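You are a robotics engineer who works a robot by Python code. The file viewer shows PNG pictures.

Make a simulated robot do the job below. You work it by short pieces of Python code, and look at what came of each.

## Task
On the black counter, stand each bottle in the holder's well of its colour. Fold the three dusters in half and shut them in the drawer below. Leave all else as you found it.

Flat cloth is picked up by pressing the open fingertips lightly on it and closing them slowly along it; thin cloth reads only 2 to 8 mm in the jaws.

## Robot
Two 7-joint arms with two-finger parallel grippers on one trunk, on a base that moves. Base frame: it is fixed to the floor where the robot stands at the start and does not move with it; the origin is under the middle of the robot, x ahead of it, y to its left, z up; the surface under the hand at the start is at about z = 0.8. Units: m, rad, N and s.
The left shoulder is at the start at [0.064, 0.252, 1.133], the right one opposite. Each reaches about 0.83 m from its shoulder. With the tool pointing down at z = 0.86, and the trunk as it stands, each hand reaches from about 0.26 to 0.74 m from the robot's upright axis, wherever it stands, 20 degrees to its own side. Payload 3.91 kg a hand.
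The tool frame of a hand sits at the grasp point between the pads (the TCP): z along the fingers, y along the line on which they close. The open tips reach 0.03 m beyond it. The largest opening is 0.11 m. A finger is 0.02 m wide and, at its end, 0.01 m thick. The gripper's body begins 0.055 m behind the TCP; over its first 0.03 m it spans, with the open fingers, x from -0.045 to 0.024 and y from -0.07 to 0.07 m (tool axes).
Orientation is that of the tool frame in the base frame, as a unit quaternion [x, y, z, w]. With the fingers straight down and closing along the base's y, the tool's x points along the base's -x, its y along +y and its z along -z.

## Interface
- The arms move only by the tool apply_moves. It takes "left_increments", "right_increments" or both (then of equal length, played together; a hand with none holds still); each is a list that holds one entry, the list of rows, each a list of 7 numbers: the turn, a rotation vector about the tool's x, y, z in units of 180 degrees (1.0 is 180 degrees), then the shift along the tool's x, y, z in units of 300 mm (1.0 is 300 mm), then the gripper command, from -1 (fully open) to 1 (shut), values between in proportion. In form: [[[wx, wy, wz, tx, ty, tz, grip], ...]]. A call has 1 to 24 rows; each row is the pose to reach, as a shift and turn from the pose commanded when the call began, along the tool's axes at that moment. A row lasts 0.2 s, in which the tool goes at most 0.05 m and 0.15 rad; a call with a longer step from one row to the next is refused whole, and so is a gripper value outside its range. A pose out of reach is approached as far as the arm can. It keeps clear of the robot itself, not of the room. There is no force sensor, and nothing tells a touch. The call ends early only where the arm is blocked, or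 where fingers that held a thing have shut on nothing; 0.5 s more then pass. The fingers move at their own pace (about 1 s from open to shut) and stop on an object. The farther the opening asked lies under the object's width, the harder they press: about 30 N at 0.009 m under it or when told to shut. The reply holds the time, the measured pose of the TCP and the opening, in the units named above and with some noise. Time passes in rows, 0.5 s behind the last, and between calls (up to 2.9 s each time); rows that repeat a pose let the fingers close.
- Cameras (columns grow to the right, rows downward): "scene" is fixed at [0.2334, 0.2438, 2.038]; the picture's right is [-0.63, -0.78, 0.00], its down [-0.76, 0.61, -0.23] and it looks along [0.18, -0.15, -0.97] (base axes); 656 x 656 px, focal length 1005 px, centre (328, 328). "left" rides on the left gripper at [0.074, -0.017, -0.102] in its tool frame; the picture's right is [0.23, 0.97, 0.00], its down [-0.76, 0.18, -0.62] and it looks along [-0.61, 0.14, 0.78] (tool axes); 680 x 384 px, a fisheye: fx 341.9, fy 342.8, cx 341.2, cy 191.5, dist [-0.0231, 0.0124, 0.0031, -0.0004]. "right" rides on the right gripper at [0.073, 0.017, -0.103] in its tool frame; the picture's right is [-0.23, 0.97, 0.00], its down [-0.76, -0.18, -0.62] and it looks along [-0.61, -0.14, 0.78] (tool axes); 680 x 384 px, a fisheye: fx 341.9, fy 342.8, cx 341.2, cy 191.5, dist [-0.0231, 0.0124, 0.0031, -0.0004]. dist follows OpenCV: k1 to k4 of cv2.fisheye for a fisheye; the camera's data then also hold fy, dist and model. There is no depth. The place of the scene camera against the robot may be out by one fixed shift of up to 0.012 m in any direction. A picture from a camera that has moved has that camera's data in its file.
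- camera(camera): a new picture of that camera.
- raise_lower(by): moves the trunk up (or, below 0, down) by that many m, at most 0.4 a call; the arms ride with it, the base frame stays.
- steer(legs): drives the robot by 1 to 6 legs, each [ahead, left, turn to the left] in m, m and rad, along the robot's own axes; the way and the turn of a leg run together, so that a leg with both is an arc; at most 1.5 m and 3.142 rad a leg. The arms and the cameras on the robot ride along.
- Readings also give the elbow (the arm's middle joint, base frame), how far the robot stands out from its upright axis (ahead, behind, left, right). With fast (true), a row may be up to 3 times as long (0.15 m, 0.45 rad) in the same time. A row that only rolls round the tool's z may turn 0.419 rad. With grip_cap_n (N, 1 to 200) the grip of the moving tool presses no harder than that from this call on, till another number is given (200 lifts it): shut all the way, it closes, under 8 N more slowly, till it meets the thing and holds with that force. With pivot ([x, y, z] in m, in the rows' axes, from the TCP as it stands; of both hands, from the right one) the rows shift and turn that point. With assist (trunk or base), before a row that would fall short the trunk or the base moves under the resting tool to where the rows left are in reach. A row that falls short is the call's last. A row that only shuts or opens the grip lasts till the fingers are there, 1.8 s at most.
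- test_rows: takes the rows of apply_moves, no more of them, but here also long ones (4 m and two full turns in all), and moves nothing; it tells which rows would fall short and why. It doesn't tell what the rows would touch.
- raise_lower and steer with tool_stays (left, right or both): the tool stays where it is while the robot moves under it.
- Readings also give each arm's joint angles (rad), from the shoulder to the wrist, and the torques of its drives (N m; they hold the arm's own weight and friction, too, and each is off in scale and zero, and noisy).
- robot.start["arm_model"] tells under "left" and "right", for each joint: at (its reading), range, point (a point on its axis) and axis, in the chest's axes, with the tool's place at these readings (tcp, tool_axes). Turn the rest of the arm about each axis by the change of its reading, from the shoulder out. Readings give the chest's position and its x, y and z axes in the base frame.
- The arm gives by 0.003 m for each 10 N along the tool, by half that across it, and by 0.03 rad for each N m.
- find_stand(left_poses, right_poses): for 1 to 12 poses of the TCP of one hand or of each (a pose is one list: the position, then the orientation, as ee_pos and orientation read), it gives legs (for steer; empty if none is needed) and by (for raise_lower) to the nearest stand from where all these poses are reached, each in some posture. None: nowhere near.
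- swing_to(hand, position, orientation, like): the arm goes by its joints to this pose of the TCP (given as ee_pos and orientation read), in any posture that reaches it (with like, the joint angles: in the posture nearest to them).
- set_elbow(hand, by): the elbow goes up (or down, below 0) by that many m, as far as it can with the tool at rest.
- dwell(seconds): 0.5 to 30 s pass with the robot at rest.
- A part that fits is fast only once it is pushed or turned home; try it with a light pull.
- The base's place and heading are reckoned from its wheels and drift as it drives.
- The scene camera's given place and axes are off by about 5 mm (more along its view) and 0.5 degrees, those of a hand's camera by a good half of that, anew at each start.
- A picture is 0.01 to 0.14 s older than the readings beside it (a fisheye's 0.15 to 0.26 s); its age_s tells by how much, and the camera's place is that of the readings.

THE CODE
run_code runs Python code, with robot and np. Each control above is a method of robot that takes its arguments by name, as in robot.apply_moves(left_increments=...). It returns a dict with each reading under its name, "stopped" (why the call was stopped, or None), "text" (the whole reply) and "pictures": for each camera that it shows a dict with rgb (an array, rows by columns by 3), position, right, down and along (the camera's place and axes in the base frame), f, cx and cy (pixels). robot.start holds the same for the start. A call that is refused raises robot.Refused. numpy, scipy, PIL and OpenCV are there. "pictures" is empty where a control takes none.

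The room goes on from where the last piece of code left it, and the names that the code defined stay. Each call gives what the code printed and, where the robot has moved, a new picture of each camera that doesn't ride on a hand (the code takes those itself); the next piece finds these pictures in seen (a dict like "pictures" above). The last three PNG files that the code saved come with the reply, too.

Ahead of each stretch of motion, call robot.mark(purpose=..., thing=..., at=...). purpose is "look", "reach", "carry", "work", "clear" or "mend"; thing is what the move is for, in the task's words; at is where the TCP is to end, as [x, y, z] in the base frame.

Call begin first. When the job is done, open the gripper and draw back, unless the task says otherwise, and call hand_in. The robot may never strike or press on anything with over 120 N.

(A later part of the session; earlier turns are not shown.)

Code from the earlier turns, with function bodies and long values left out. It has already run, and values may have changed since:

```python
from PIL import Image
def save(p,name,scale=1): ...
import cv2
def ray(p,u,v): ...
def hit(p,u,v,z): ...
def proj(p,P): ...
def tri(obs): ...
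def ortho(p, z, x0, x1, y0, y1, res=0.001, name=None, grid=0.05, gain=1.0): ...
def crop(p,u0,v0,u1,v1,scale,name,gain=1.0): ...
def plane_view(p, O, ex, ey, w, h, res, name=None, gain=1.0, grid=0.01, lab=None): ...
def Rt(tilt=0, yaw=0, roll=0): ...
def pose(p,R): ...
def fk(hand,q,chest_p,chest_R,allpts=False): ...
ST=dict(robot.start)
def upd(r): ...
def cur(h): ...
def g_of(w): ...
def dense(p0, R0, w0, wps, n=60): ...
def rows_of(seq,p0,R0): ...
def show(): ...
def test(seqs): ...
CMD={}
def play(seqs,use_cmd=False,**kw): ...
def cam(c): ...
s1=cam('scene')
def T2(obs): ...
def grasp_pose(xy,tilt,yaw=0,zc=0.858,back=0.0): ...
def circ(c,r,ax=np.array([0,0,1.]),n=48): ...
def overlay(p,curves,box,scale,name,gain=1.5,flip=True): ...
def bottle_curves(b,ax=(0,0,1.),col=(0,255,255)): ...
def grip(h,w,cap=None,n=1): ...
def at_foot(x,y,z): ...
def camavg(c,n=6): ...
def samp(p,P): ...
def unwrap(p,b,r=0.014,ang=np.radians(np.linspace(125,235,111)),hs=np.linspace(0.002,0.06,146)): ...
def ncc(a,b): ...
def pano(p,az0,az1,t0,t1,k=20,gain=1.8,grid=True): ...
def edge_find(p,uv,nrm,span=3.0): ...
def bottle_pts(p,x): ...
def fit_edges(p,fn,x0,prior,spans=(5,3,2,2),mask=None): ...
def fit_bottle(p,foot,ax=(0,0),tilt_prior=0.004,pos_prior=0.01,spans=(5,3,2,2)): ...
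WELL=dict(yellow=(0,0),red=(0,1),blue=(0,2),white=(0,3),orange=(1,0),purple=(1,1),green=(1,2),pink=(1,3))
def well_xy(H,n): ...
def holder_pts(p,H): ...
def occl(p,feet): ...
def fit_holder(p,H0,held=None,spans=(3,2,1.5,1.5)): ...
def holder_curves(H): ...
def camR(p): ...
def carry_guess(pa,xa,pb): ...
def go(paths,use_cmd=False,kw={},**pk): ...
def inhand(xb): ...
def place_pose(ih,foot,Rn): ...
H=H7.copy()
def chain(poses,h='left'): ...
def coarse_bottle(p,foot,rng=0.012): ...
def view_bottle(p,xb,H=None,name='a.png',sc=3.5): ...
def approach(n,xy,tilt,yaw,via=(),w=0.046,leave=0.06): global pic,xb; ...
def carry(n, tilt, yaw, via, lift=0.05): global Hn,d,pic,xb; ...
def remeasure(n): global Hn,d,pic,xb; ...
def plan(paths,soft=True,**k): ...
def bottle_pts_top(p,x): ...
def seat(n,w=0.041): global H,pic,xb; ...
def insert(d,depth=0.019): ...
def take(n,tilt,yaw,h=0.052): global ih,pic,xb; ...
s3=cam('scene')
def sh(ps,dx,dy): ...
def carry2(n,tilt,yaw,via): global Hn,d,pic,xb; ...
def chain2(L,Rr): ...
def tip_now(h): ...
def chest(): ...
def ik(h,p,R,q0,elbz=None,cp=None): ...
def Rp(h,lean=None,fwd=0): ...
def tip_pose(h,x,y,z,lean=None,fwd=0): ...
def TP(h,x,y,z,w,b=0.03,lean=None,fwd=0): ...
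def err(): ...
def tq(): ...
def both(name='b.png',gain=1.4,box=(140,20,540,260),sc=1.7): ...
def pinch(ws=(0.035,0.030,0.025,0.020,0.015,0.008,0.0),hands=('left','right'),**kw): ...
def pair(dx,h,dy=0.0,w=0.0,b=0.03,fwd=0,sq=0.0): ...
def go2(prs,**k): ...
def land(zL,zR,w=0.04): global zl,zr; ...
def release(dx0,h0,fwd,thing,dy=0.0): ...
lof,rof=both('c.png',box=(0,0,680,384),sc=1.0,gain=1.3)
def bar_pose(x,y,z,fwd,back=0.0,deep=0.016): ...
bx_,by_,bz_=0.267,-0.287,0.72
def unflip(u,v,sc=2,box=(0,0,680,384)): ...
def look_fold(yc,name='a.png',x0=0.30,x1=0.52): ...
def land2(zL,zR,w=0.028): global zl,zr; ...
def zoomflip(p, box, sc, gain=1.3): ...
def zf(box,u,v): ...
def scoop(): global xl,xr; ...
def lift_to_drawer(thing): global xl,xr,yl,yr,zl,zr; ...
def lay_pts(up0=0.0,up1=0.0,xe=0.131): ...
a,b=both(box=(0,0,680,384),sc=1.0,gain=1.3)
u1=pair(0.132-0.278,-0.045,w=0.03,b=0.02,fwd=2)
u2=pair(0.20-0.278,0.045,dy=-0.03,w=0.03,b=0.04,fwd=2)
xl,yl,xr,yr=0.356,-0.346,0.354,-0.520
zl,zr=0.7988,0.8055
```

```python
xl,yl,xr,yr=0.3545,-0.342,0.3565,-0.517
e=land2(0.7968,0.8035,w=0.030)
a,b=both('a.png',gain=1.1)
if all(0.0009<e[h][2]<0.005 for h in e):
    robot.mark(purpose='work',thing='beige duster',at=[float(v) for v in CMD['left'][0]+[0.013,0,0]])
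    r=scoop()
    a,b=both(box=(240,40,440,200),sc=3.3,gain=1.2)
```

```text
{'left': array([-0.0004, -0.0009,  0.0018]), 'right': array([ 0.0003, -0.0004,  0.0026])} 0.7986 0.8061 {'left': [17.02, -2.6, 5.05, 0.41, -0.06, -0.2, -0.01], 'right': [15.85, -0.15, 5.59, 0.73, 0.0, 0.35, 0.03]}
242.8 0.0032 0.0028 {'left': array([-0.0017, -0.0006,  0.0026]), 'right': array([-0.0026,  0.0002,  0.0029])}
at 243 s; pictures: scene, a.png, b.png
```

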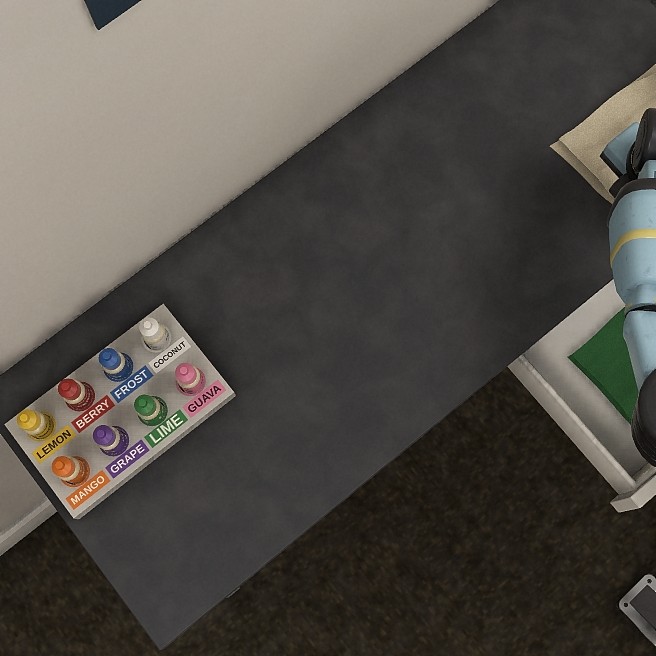

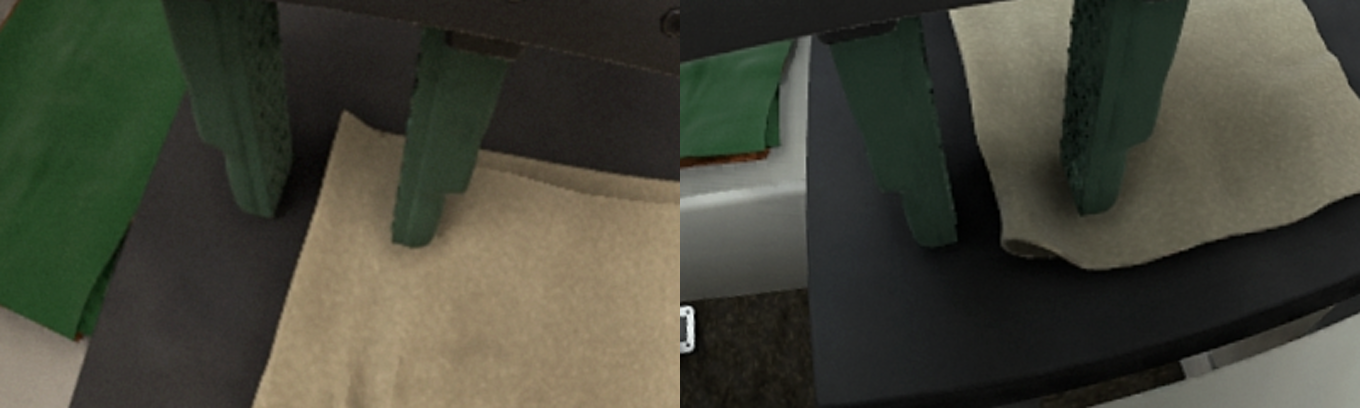

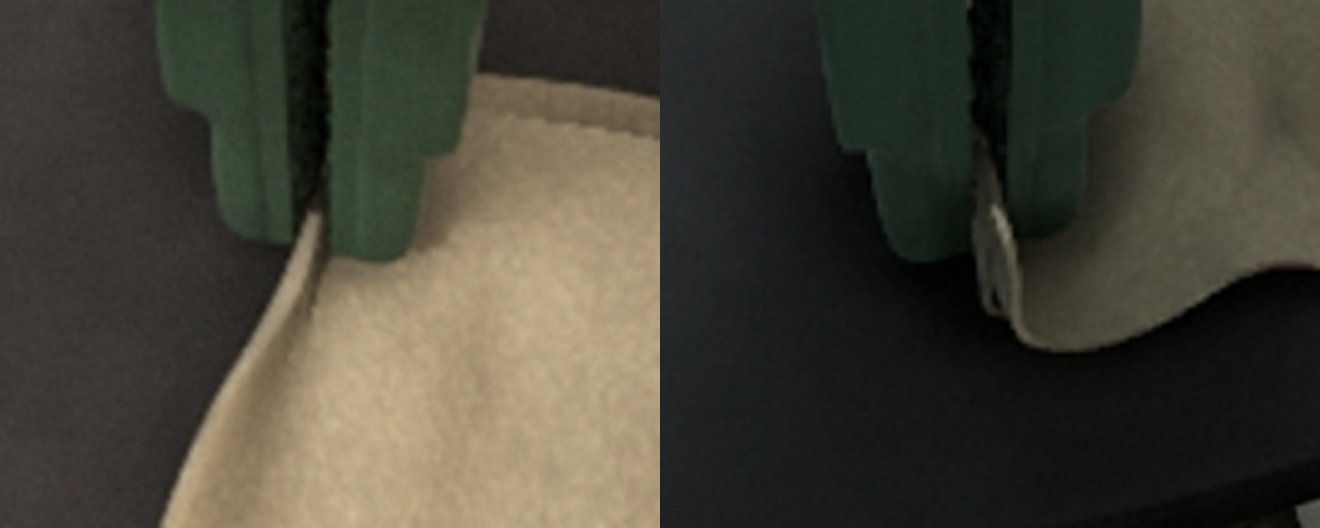

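```python
r=lift_to_drawer('beige duster')
a,b=both(box=(0,0,680,384),sc=1.0,gain=1.2)
overlay(b,[],(260,0,420,190),4,'a.png',1.3)
Image.fromarray(np.hstack([ortho(a,0.699,0.06,0.32,-0.28,-0.10,res=0.0004,grid=0.02,gain=1.3),ortho(b,0.707,0.06,0.32,-0.44,-0.12,res=0.0004,grid=0.02,gain=1.3)])).save('c.png')
```

```text
0.1750114281982751 0.0024 0.0028
at 248 s; pictures: scene, b.png, a.png, c.png
```

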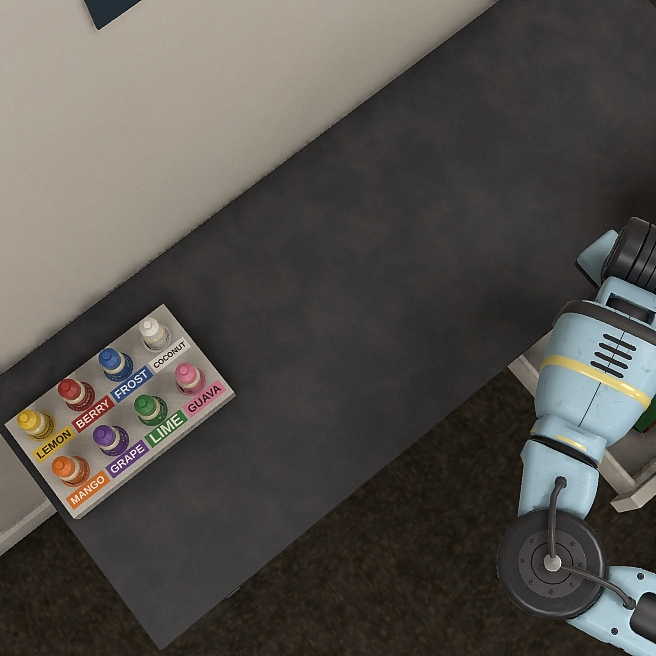

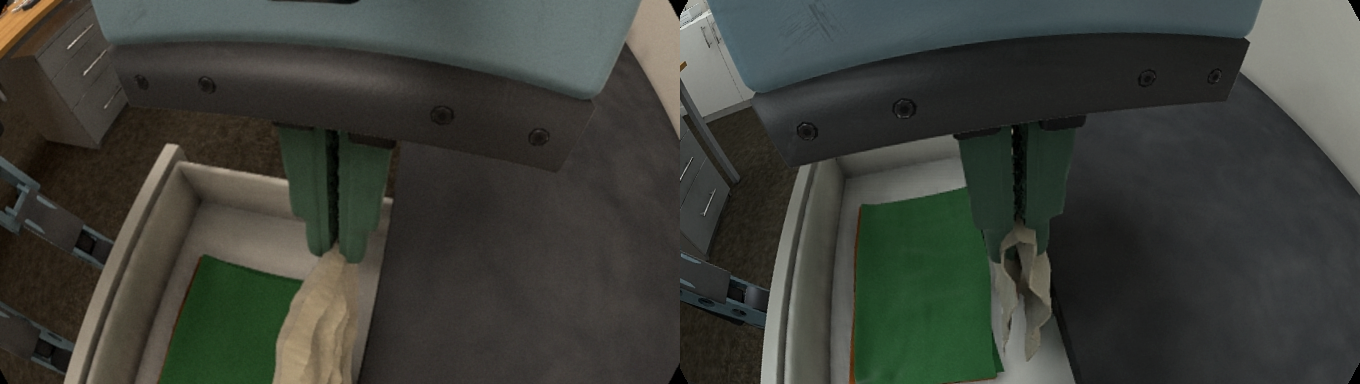

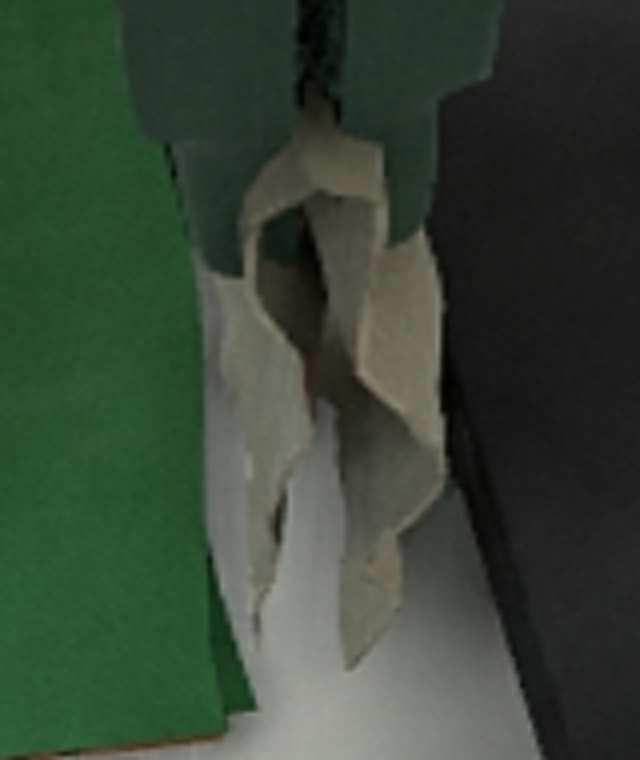

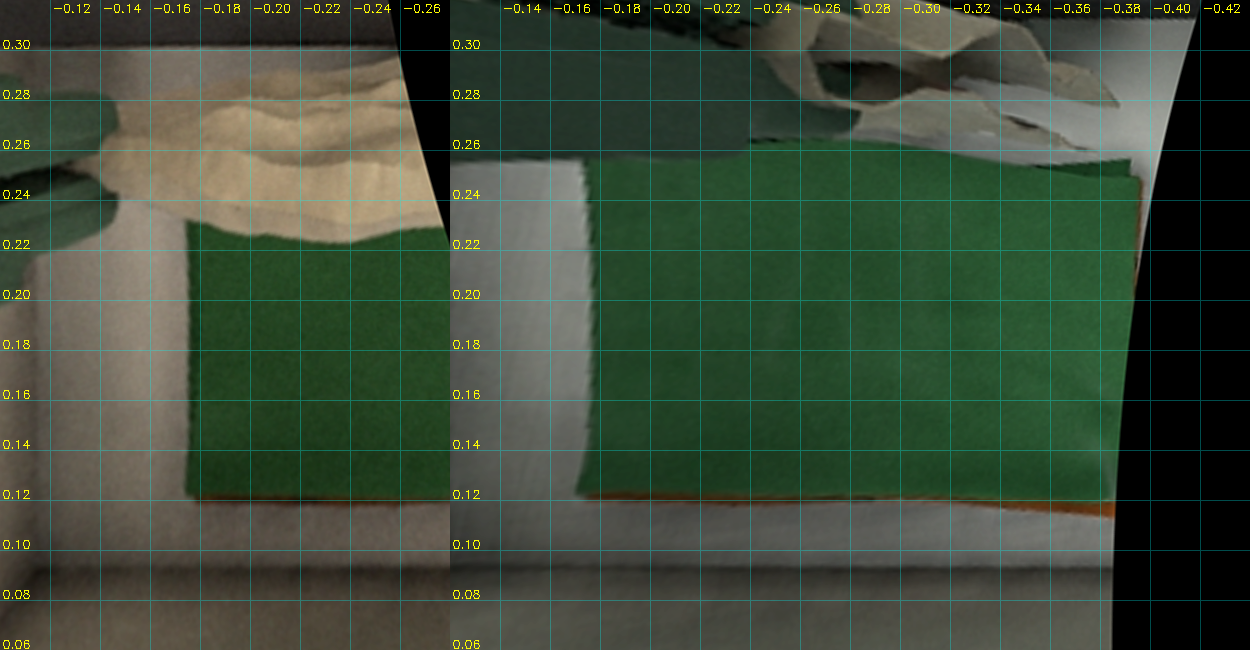

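```python
r=go2(lay_pts(0.002,0.015,0.137),v=0.018,acc=0.004,vend=0.004,v0=0.004);print(err(),ST['left_grip_width'],ST['right_grip_width'])
a,b=both(box=(0,0,680,384),sc=1.0,gain=1.2)
Image.fromarray(np.hstack([ortho(a,0.703,0.06,0.32,-0.28,-0.10,res=0.0004,grid=0.02,gain=1.2),ortho(b,0.711,0.06,0.32,-0.44,-0.22,res=0.0004,grid=0.02,gain=1.2)])).save('a.png')
```

```text
{'left': array([ 0.    , -0.0006,  0.    ]), 'right': array([ 0.0003,  0.0003, -0.0003])} 0.0024 0.0028
at 251 s; pictures: scene, b.png, a.png
```

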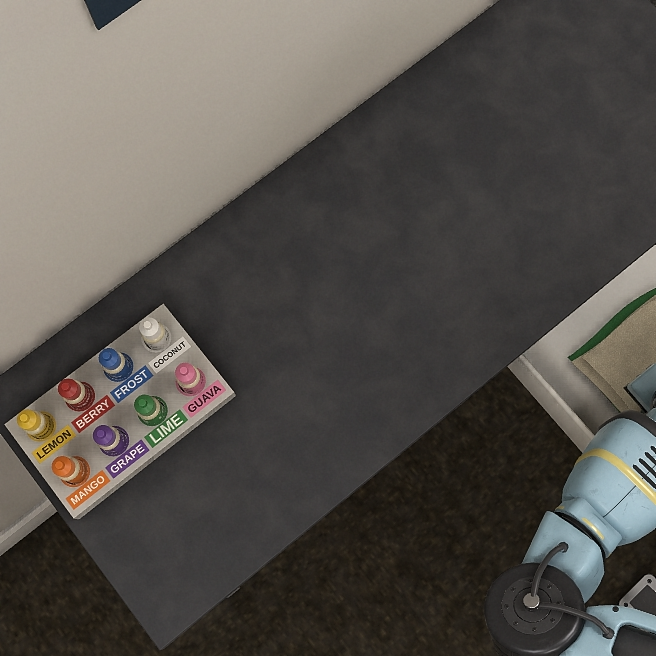

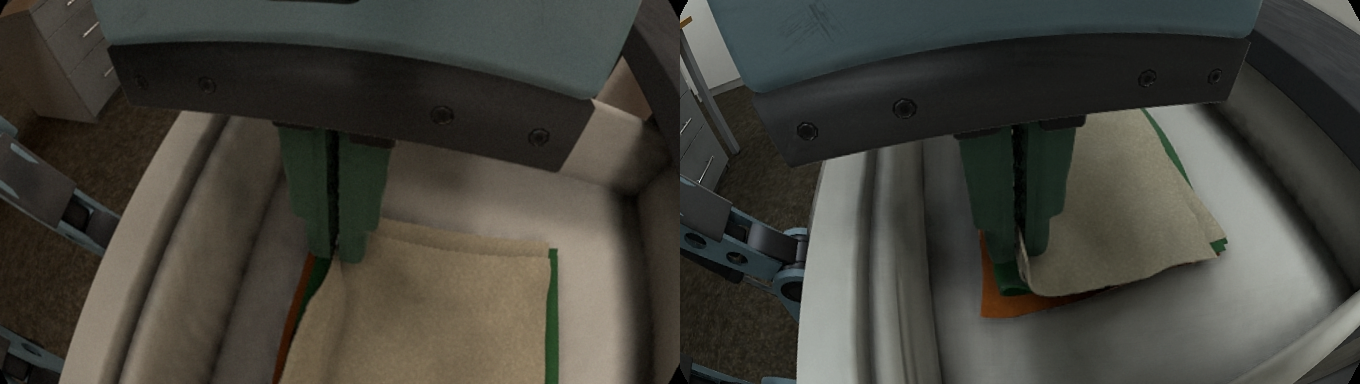

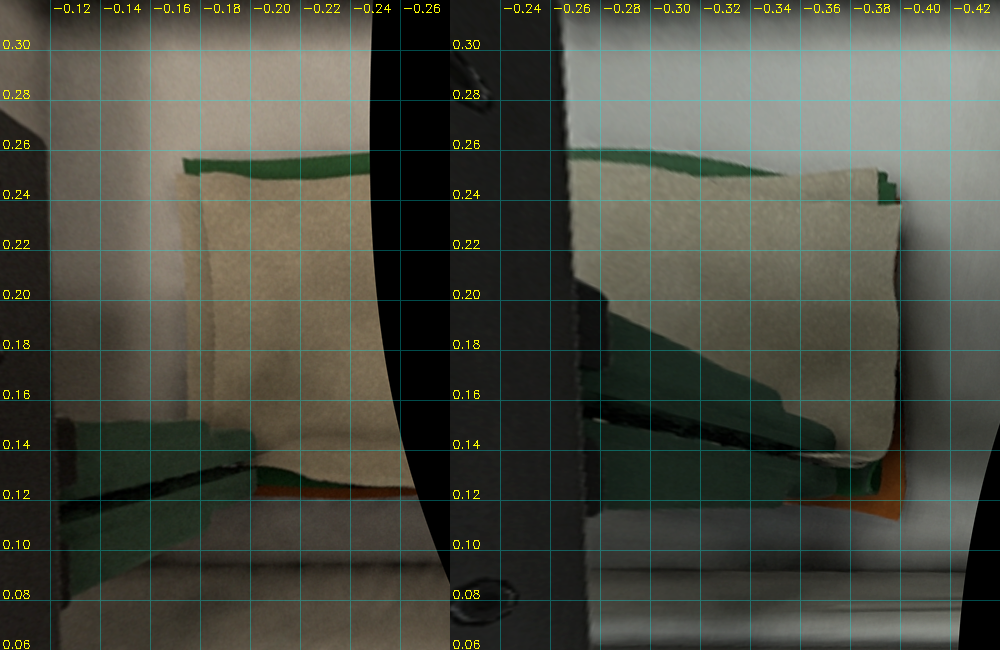

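```python
robot.mark(purpose='clear',thing='beige duster',at=[float(v) for v in pair(0.125-0.278,0.01)[0][0]])
sq={h:[] for h in('left','right')}
for dx,hh,w in((-0.002,0.0,0.012),(-0.007,0.001,0.022),(-0.012,0.003,0.03),(-0.015,0.008,0.03)):
    a,b=pair(0.137-0.278+dx,-0.083+hh,w=w,fwd=2);sq['left'].append(a[:3]);sq['right'].append(b[:3])
play(sq,use_cmd=True,grip_cap_n=200);print(ST['left_grip_width'],ST['right_grip_width'])
assert min(ST['left_grip_width'],ST['right_grip_width'])>0.02
go2([pair(0.122-0.278,-0.04,w=0.03,fwd=0,b=0.02),pair(0.115-0.278,0.0,w=0.03,fwd=-4)],vend=0.004);show()
a,b=both(box=(0,0,680,384),sc=1.0,gain=1.2);lfin,rfin=a,b
Image.fromarray(np.hstack([ortho(a,0.703,0.06,0.32,-0.28,-0.10,res=0.0004,grid=0.02,gain=1.2),ortho(b,0.711,0.06,0.32,-0.44,-0.14,res=0.0004,grid=0.02,gain=1.2)])).save('a.png')
```

```text
0.03 0.0288
left [ 0.1169 -0.196   0.8297] z [-0.068 -0.124 -0.99 ] y [-0.998  0.001  0.068] w 0.03 q [1.681, 0.649, -1.562, 2.155, -1.854, 1.435, -0.065] elb [0.0831, 0.1318, 1.0328]
right [ 0.1148 -0.3766  0.8354] z [-0.066  0.052 -0.996] y [-0.998  0.002  0.067] w 0.0296 q [1.737, 0.538, -1.604, 2.115, 1.314, -1.492, 0.014] elb [0.103, -0.694, 1.0418]
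t 253.9 base [-0.2458, -0.2957, 0.004] chest [-0.2008, -0.2966, 1.1425] stopped None
at 254 s; pictures: scene, b.png, a.png
```

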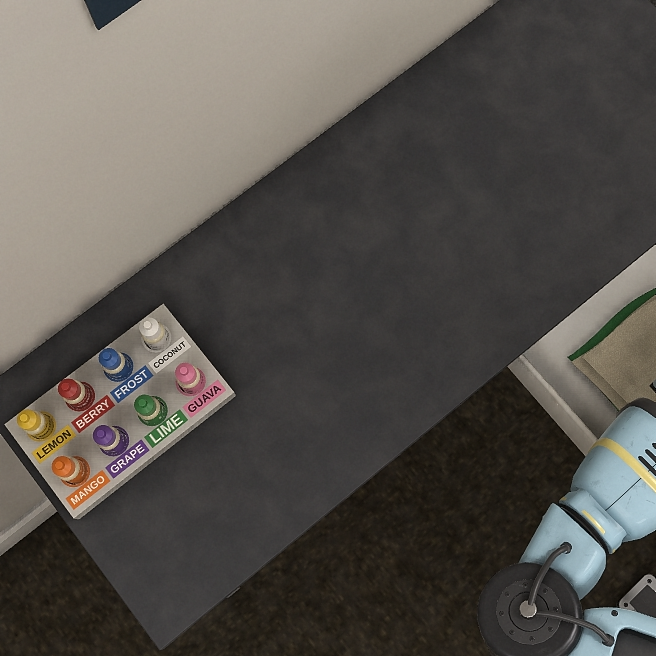

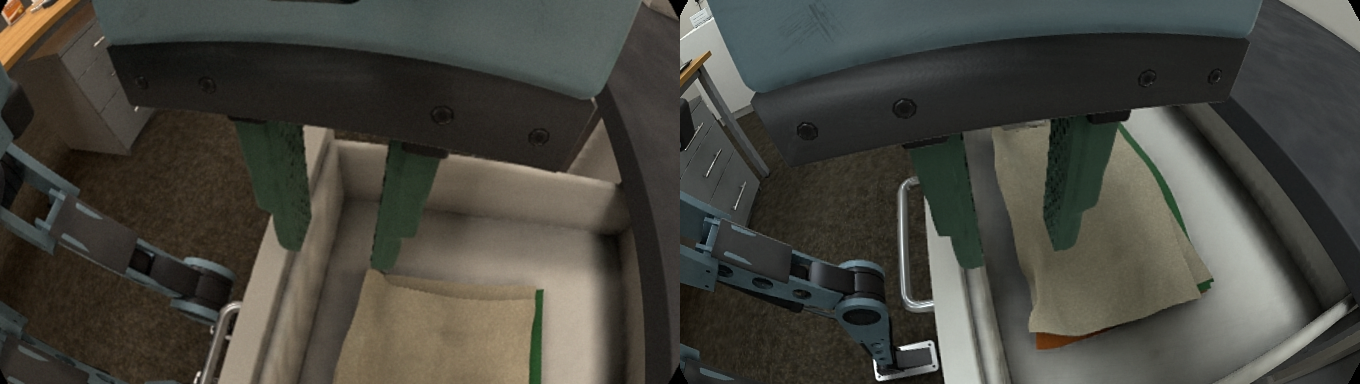

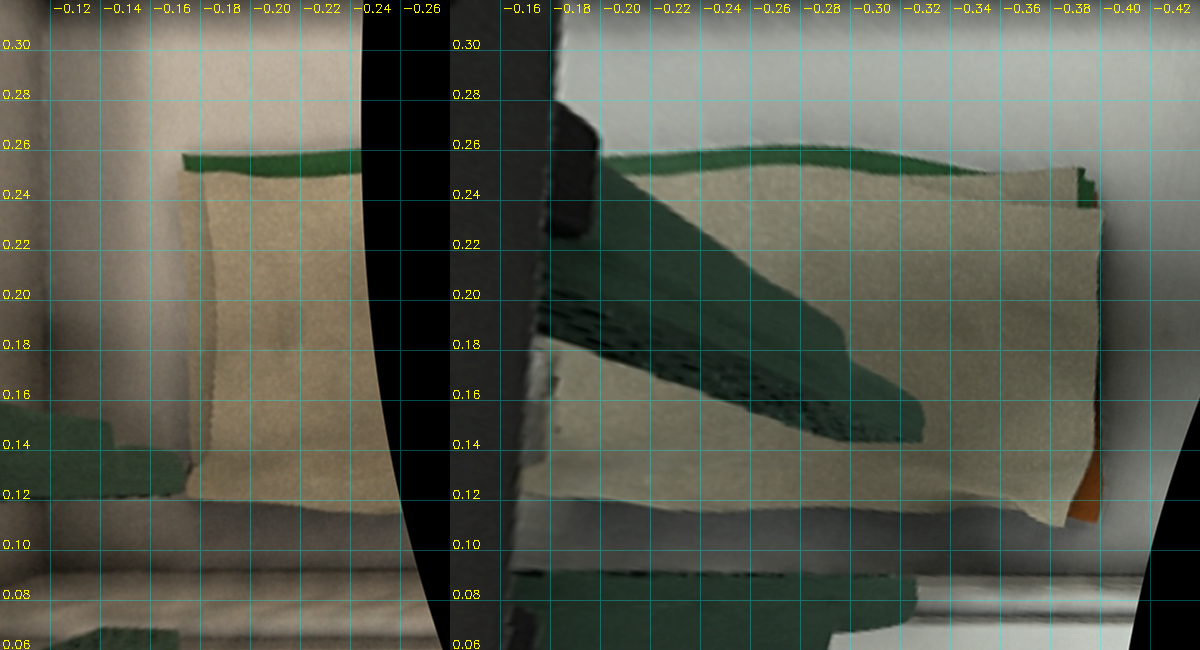

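```python
def push_pose(xbar,fwd,gap=0.0,dz=0.0):
    R=Rp('right',0,fwd);m=R.as_matrix();n=-m[:,1]          # normal of the far finger's back, pointing ahead
    return np.array([xbar-gap,by_,bz_+dz])-n*(0.0048+0.008)-0.016*m[:,2],R
robot.mark(purpose='reach',thing='drawer handle',at=[float(v) for v in push_pose(0.027,10)[0]])
paths={'right':[TP('right',0.05,-0.33,0.805,0.01,0.03,fwd=-2),push_pose(0.027,5,0.02,0.075)+(0.0,0.02),push_pose(0.027,10,0.014,0.0)+(0.0,)],
       'left':[TP('left',0.115,-0.13,0.83,0.06,0.03,fwd=-2),TP('left',0.12,-0.06,0.87,0.09,0.03),TP('left',0.12,-0.01,0.90,0.11)]}
go(paths,use_cmd=True,vend=0.004,v=0.035);show()
rp=cam('right');overlay(rp,[],(0,0,680,384),1.5,'a.png',1.3);print((cur('right')[0]-CMD['right'][0]).round(4))
```

```text
left [ 0.1195 -0.0067  0.9314] z [ 0.004 -0.12  -0.993] y [-1.     0.001 -0.004] w 0.11 q [1.845, 1.288, -1.403, 2.335, -1.569, 1.487, -0.529] elb [-0.0619, 0.2669, 1.1148]
right [-0.0024 -0.2876  0.7337] z [ 0.169  0.    -0.986] y [-0.986 -0.001 -0.169] w 0.0 q [1.553, 0.112, -1.963, 2.112, 0.78, -1.573, 0.56] elb [0.105, -0.559, 0.9669]
t 256.3 base [-0.2458, -0.2957, 0.004] chest [-0.2008, -0.2966, 1.1427] stopped None
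[-0.     -0.0006  0.0002]
at 256 s; pictures: scene, a.png
```

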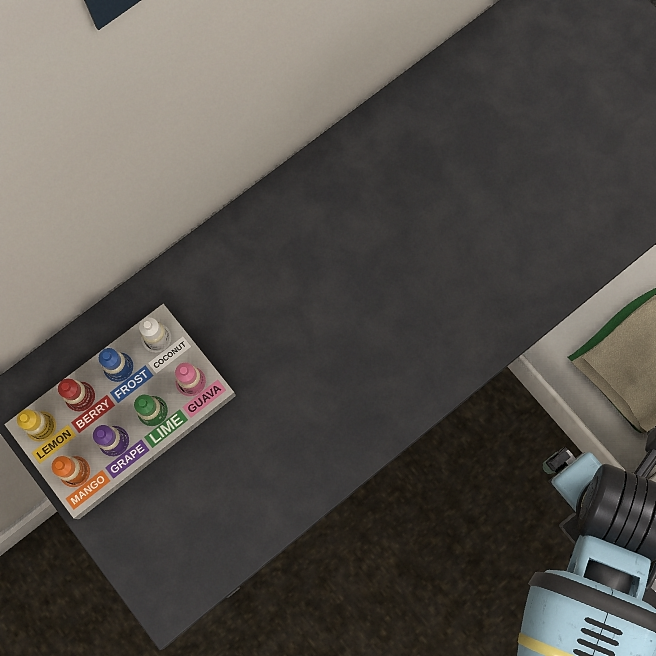

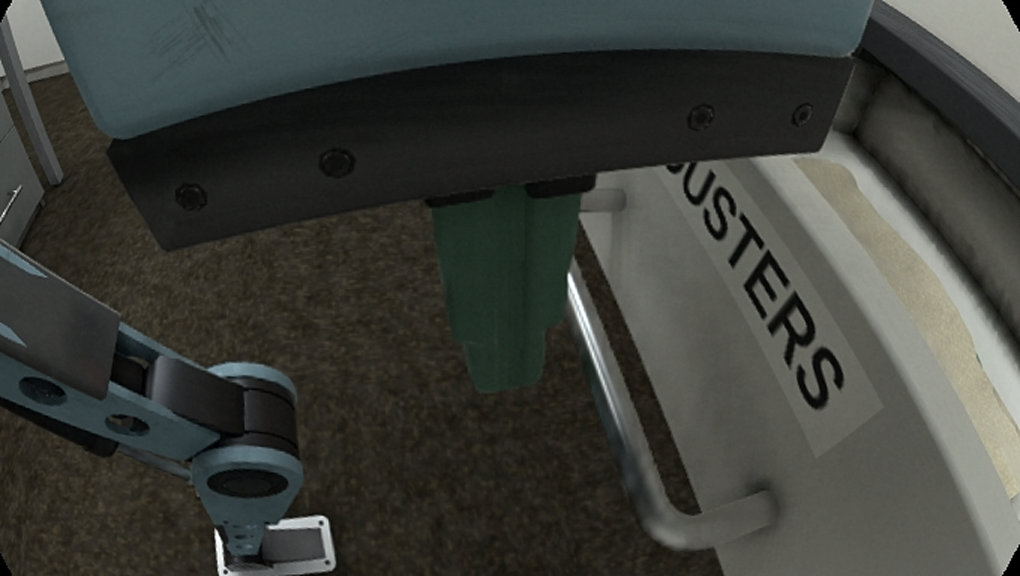

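```python
u,v=unflip(601,370,1.5)
for z in(0.71,0.72,0.73): print(z,hit(rp,u,v,z).round(4),'post',hit(rp,*unflip(720,522,1.5),z).round(4),hit(rp,*unflip(603,201,1.5),z).round(4))
sp=lambda z:abs(hit(rp,*unflip(720,522,1.5),z)[1]-hit(rp,*unflip(603,201,1.5),z)[1])
zb=np.interp(0.128,[sp(0.74),sp(0.70)],[0.74,0.70]);print('bar z',zb,'tip',tip_now('right'))
assert 0.712<zb<0.728
robot.mark(purpose='work',thing='drawer',at=[float(v) for v in push_pose(0.272,26)[0]])
r=go({'right':[push_pose(0.035,11)+(0,0),push_pose(0.18,24)+(0,0),push_pose(0.274,26)+(0,)]},use_cmd=True,v=0.02,acc=0.0025,v0=0.004,vend=0.003)
print((cur('right')[0]-CMD['right'][0]).round(4) if CMD else None,ST['right_joint torques']);show()
sf=cam('scene');rp2=cam('right');overlay(rp2,[],(0,0,680,384),1.5,'a.png',1.3)
Image.fromarray(np.hstack([ortho(p,0.72,0.22,0.32,-0.34,-0.08,res=0.0004,grid=0.01,gain=1.3) for p in(s3,sf)])).save('b.png')
```

```text
0.71 [ 0.0274 -0.2949  0.71  ] post [ 0.0465 -0.3485  0.71  ] [ 0.0561 -0.2201  0.71  ]
0.72 [ 0.0221 -0.3003  0.72  ] post [ 0.0396 -0.3495  0.72  ] [ 0.0484 -0.2316  0.72  ]
0.73 [ 0.0167 -0.3057  0.73  ] post [ 0.0327 -0.3505  0.73  ] [ 0.0407 -0.2431  0.73  ]
bar z 0.7104326913719494 tip [ 0.00267321 -0.2875964   0.70413087]
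Traceback (most recent call last):
  File "code84", line 6, in <module>
    assert 0.712<zb<0.728
           ^^^^^^^^^^^^^^
AssertionError
at 256 s; pictures: none, as the robot has not moved
```

```python
robot.mark(purpose='work',thing='drawer',at=[float(v) for v in push_pose(0.272,27,0,-0.005)[0]])
r=go({'right':[push_pose(0.027,10,0.005,-0.009)+(0,0.004),push_pose(0.18,24,0,-0.007)+(0,0),push_pose(0.274,27,0,-0.005)+(0,)]},use_cmd=True,v=0.02,acc=0.0025,v0=0.004,vend=0.003)
print((cur('right')[0]-CMD['right'][0]).round(4) if CMD else None,ST['right_joint torques']);show()
sf=cam('scene');rp2=cam('right');overlay(rp2,[],(0,0,680,384),1.5,'a.png',1.3)
Image.fromarray(np.hstack([ortho(p,0.72,0.22,0.32,-0.34,-0.08,res=0.0004,grid=0.01,gain=1.3) for p in(s3,sf)])).save('b.png')
```

```text
[-0.0044 -0.001  -0.0014] [19.48, -1.7, 9.16, -0.83, -2.1, 0.41, 0.06]
left [ 0.1192 -0.0072  0.9312] z [ 0.004 -0.12  -0.993] y [-1.     0.001 -0.004] w 0.11 q [1.843, 1.285, -1.403, 2.334, -1.571, 1.487, -0.529] elb [-0.061, 0.2662, 1.115]
right [ 0.2509 -0.288   0.722 ] z [ 0.441  0.001 -0.898] y [-0.898 -0.006 -0.441] w 0.0 q [1.717, 0.14, -1.925, 1.55, 0.742, -1.208, 0.14] elb [0.1289, -0.5671, 1.017]
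t 260.7 base [-0.2459, -0.2957, 0.004] chest [-0.2016, -0.2966, 1.1429] stopped None
at 261 s; pictures: scene, a.png, b.png
```

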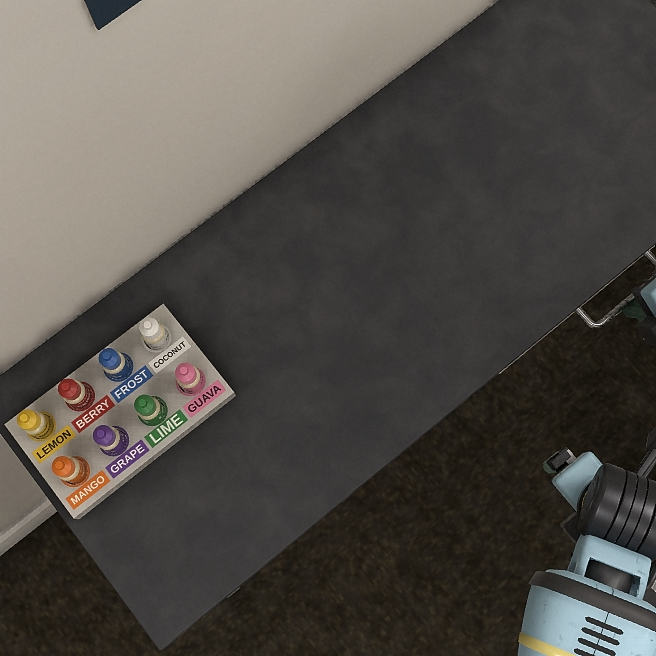

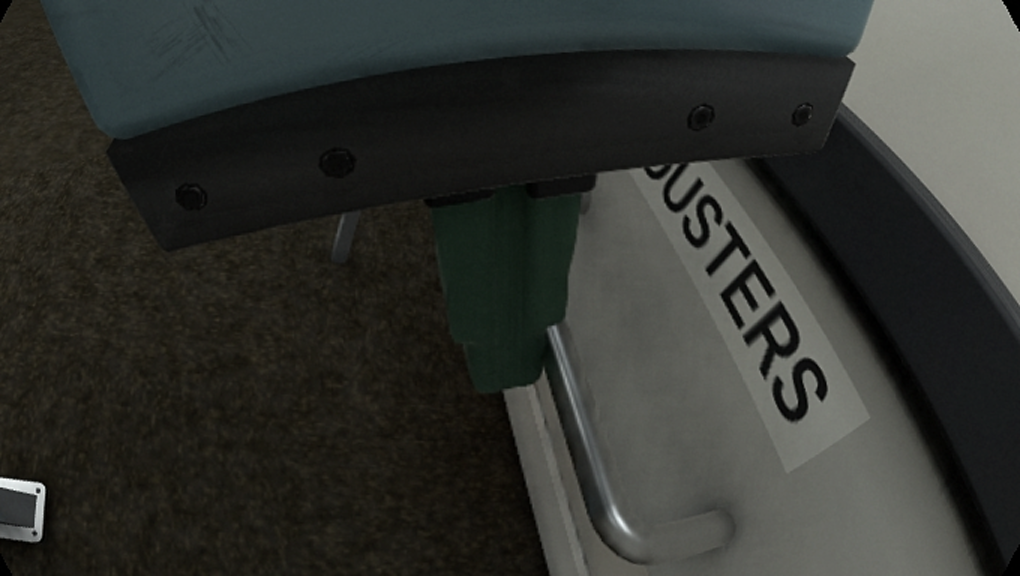

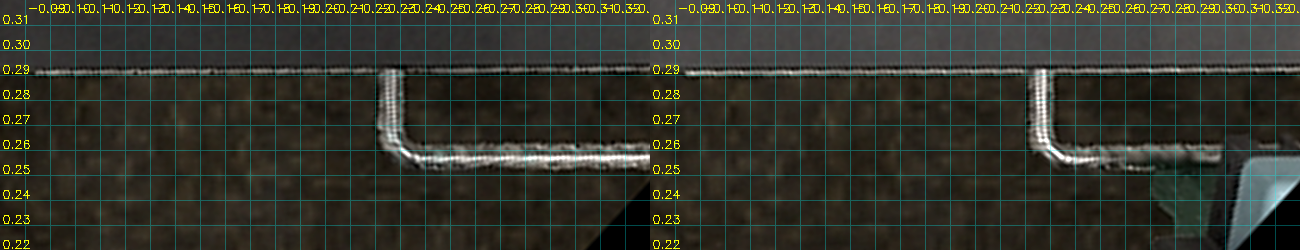

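```python
pe,Re=tip_pose('right',0.13,-0.42,0.86)
robot.mark(purpose='clear',thing='drawer handle',at=[float(v) for v in pe])
r=go({'right':[push_pose(0.225,25,0,0.005)+(0.0,0.02),TP('right',0.16,-0.34,0.79,0.06,0.04,fwd=10),(pe,Re,0.11)]},use_cmd=True,v=0.035,vend=0.004);show()
sf=cam('scene')
Image.fromarray(np.hstack([ortho(p,0.72,0.22,0.32,-0.38,-0.08,res=0.00045,grid=0.01,gain=1.3) for p in(s3,sf)])).save('b.png')
Image.fromarray(np.hstack([cv2.resize(np.clip(p['rgb'][290:530,0:250]*1.2,0,255).astype(np.uint8),None,fx=2.7,fy=2.7,interpolation=cv2.INTER_CUBIC) for p in(s1,sf)])).save('a.png')
for n in WELL:
    xb_,q=fit_edges(lof,bottle_pts_top,list(well_xy(H,n)-[0,0,0.02])+[0.003,-0.003],[0.003]*3+[0.005]*2) if n in('pink','white') else (None,None)
    if xb_ is not None: print(n,xb_.round(4),q)
a,b=both('c.png',box=(0,0,680,384),sc=1.0,gain=1.2)
```

```text
left [ 0.1199 -0.0069  0.931 ] z [ 0.004 -0.12  -0.993] y [-1.     0.001 -0.004] w 0.11 q [1.843, 1.285, -1.403, 2.334, -1.571, 1.487, -0.529] elb [-0.061, 0.2662, 1.115]
right [ 0.13   -0.4225  0.8903] z [ 0.001  0.055 -0.998] y [-1.     0.    -0.001] w 0.11 q [1.983, 0.688, -1.691, 2.222, 1.438, -1.417, -0.03] elb [0.091, -0.7371, 1.1138]
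t 263.4 base [-0.2458, -0.2957, 0.004] chest [-0.2008, -0.2966, 1.1429] stopped None
white [ 0.5995  0.2464  0.8012 -0.0022  0.0014] (48, 0.26)
pink [ 0.527   0.2489  0.8093  0.0023 -0.0026] (22, 0.69)
at 263 s; pictures: scene, b.png, a.png, c.png
```

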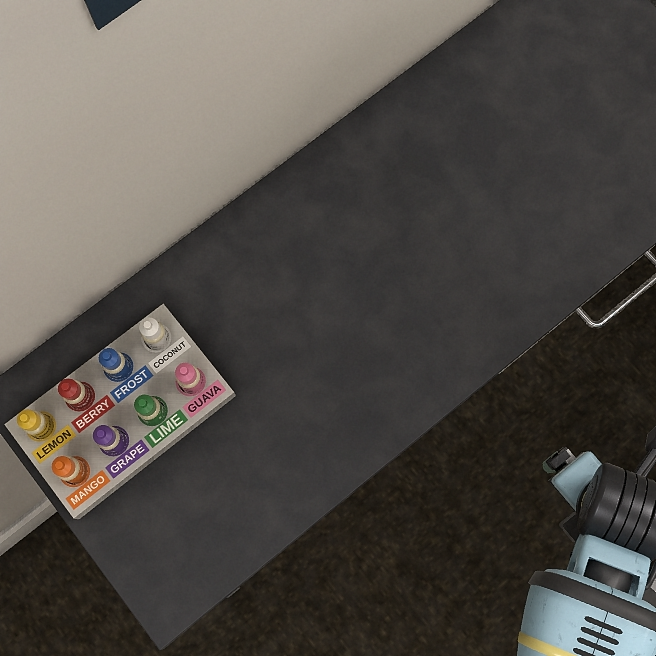

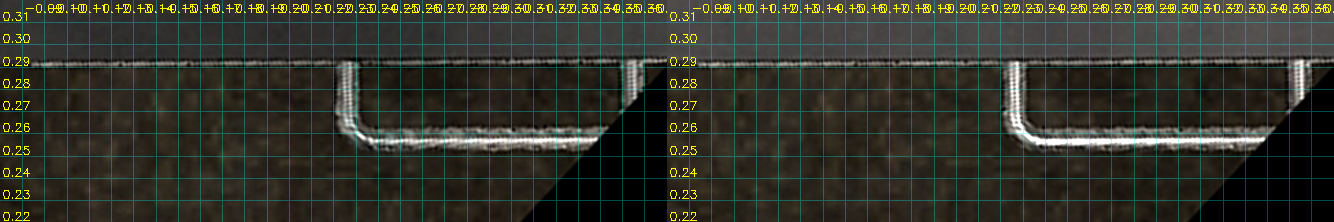

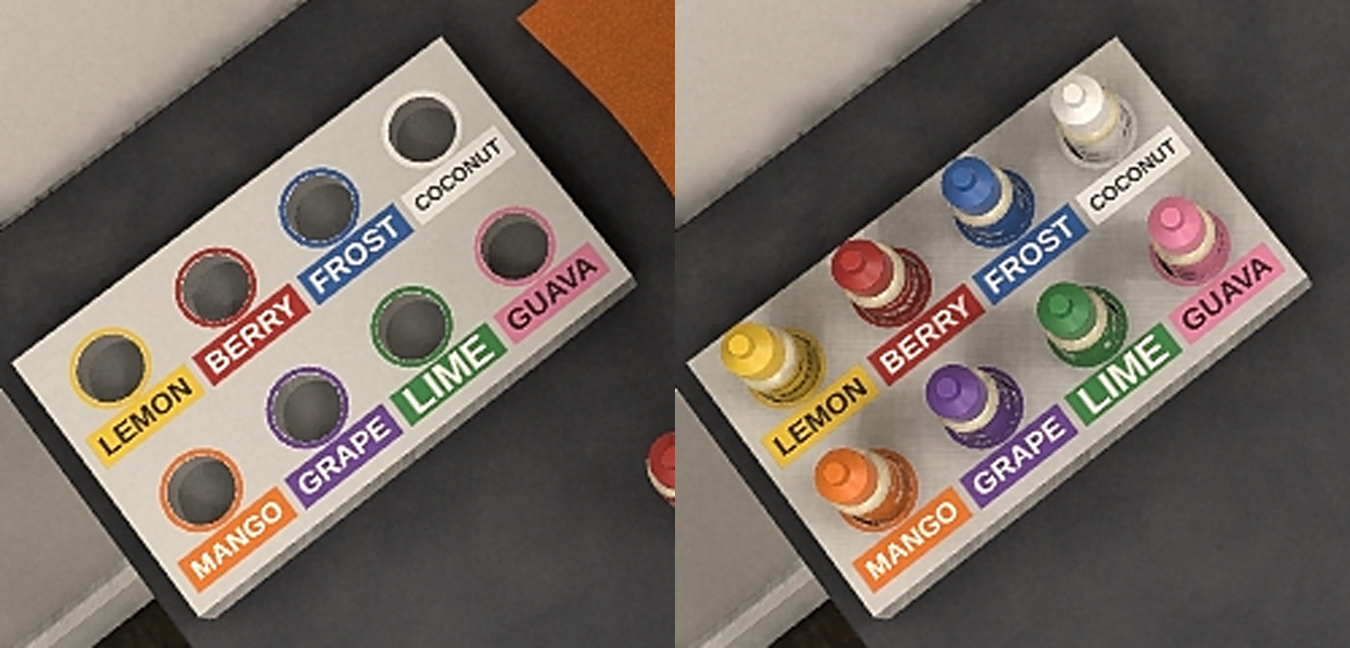

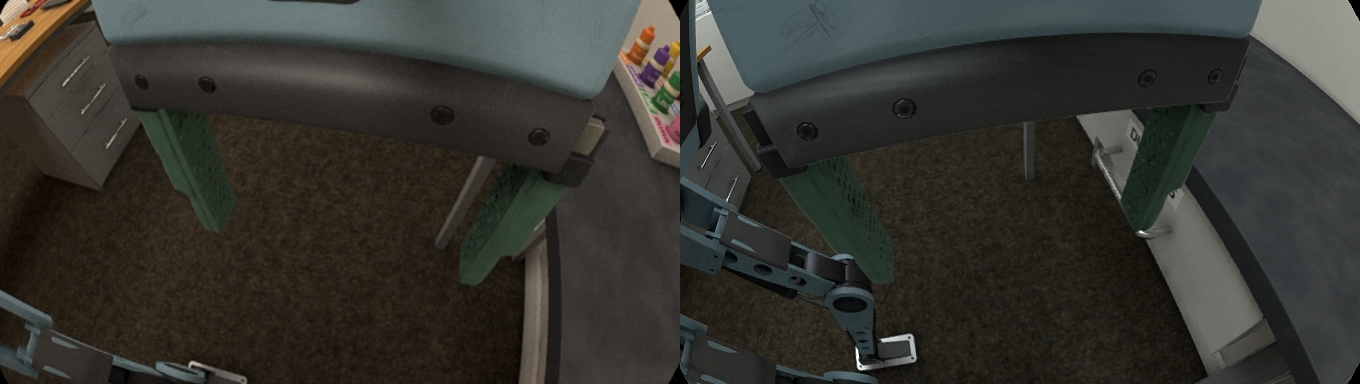

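Request:
hand_in()

```text
Handed in.
```

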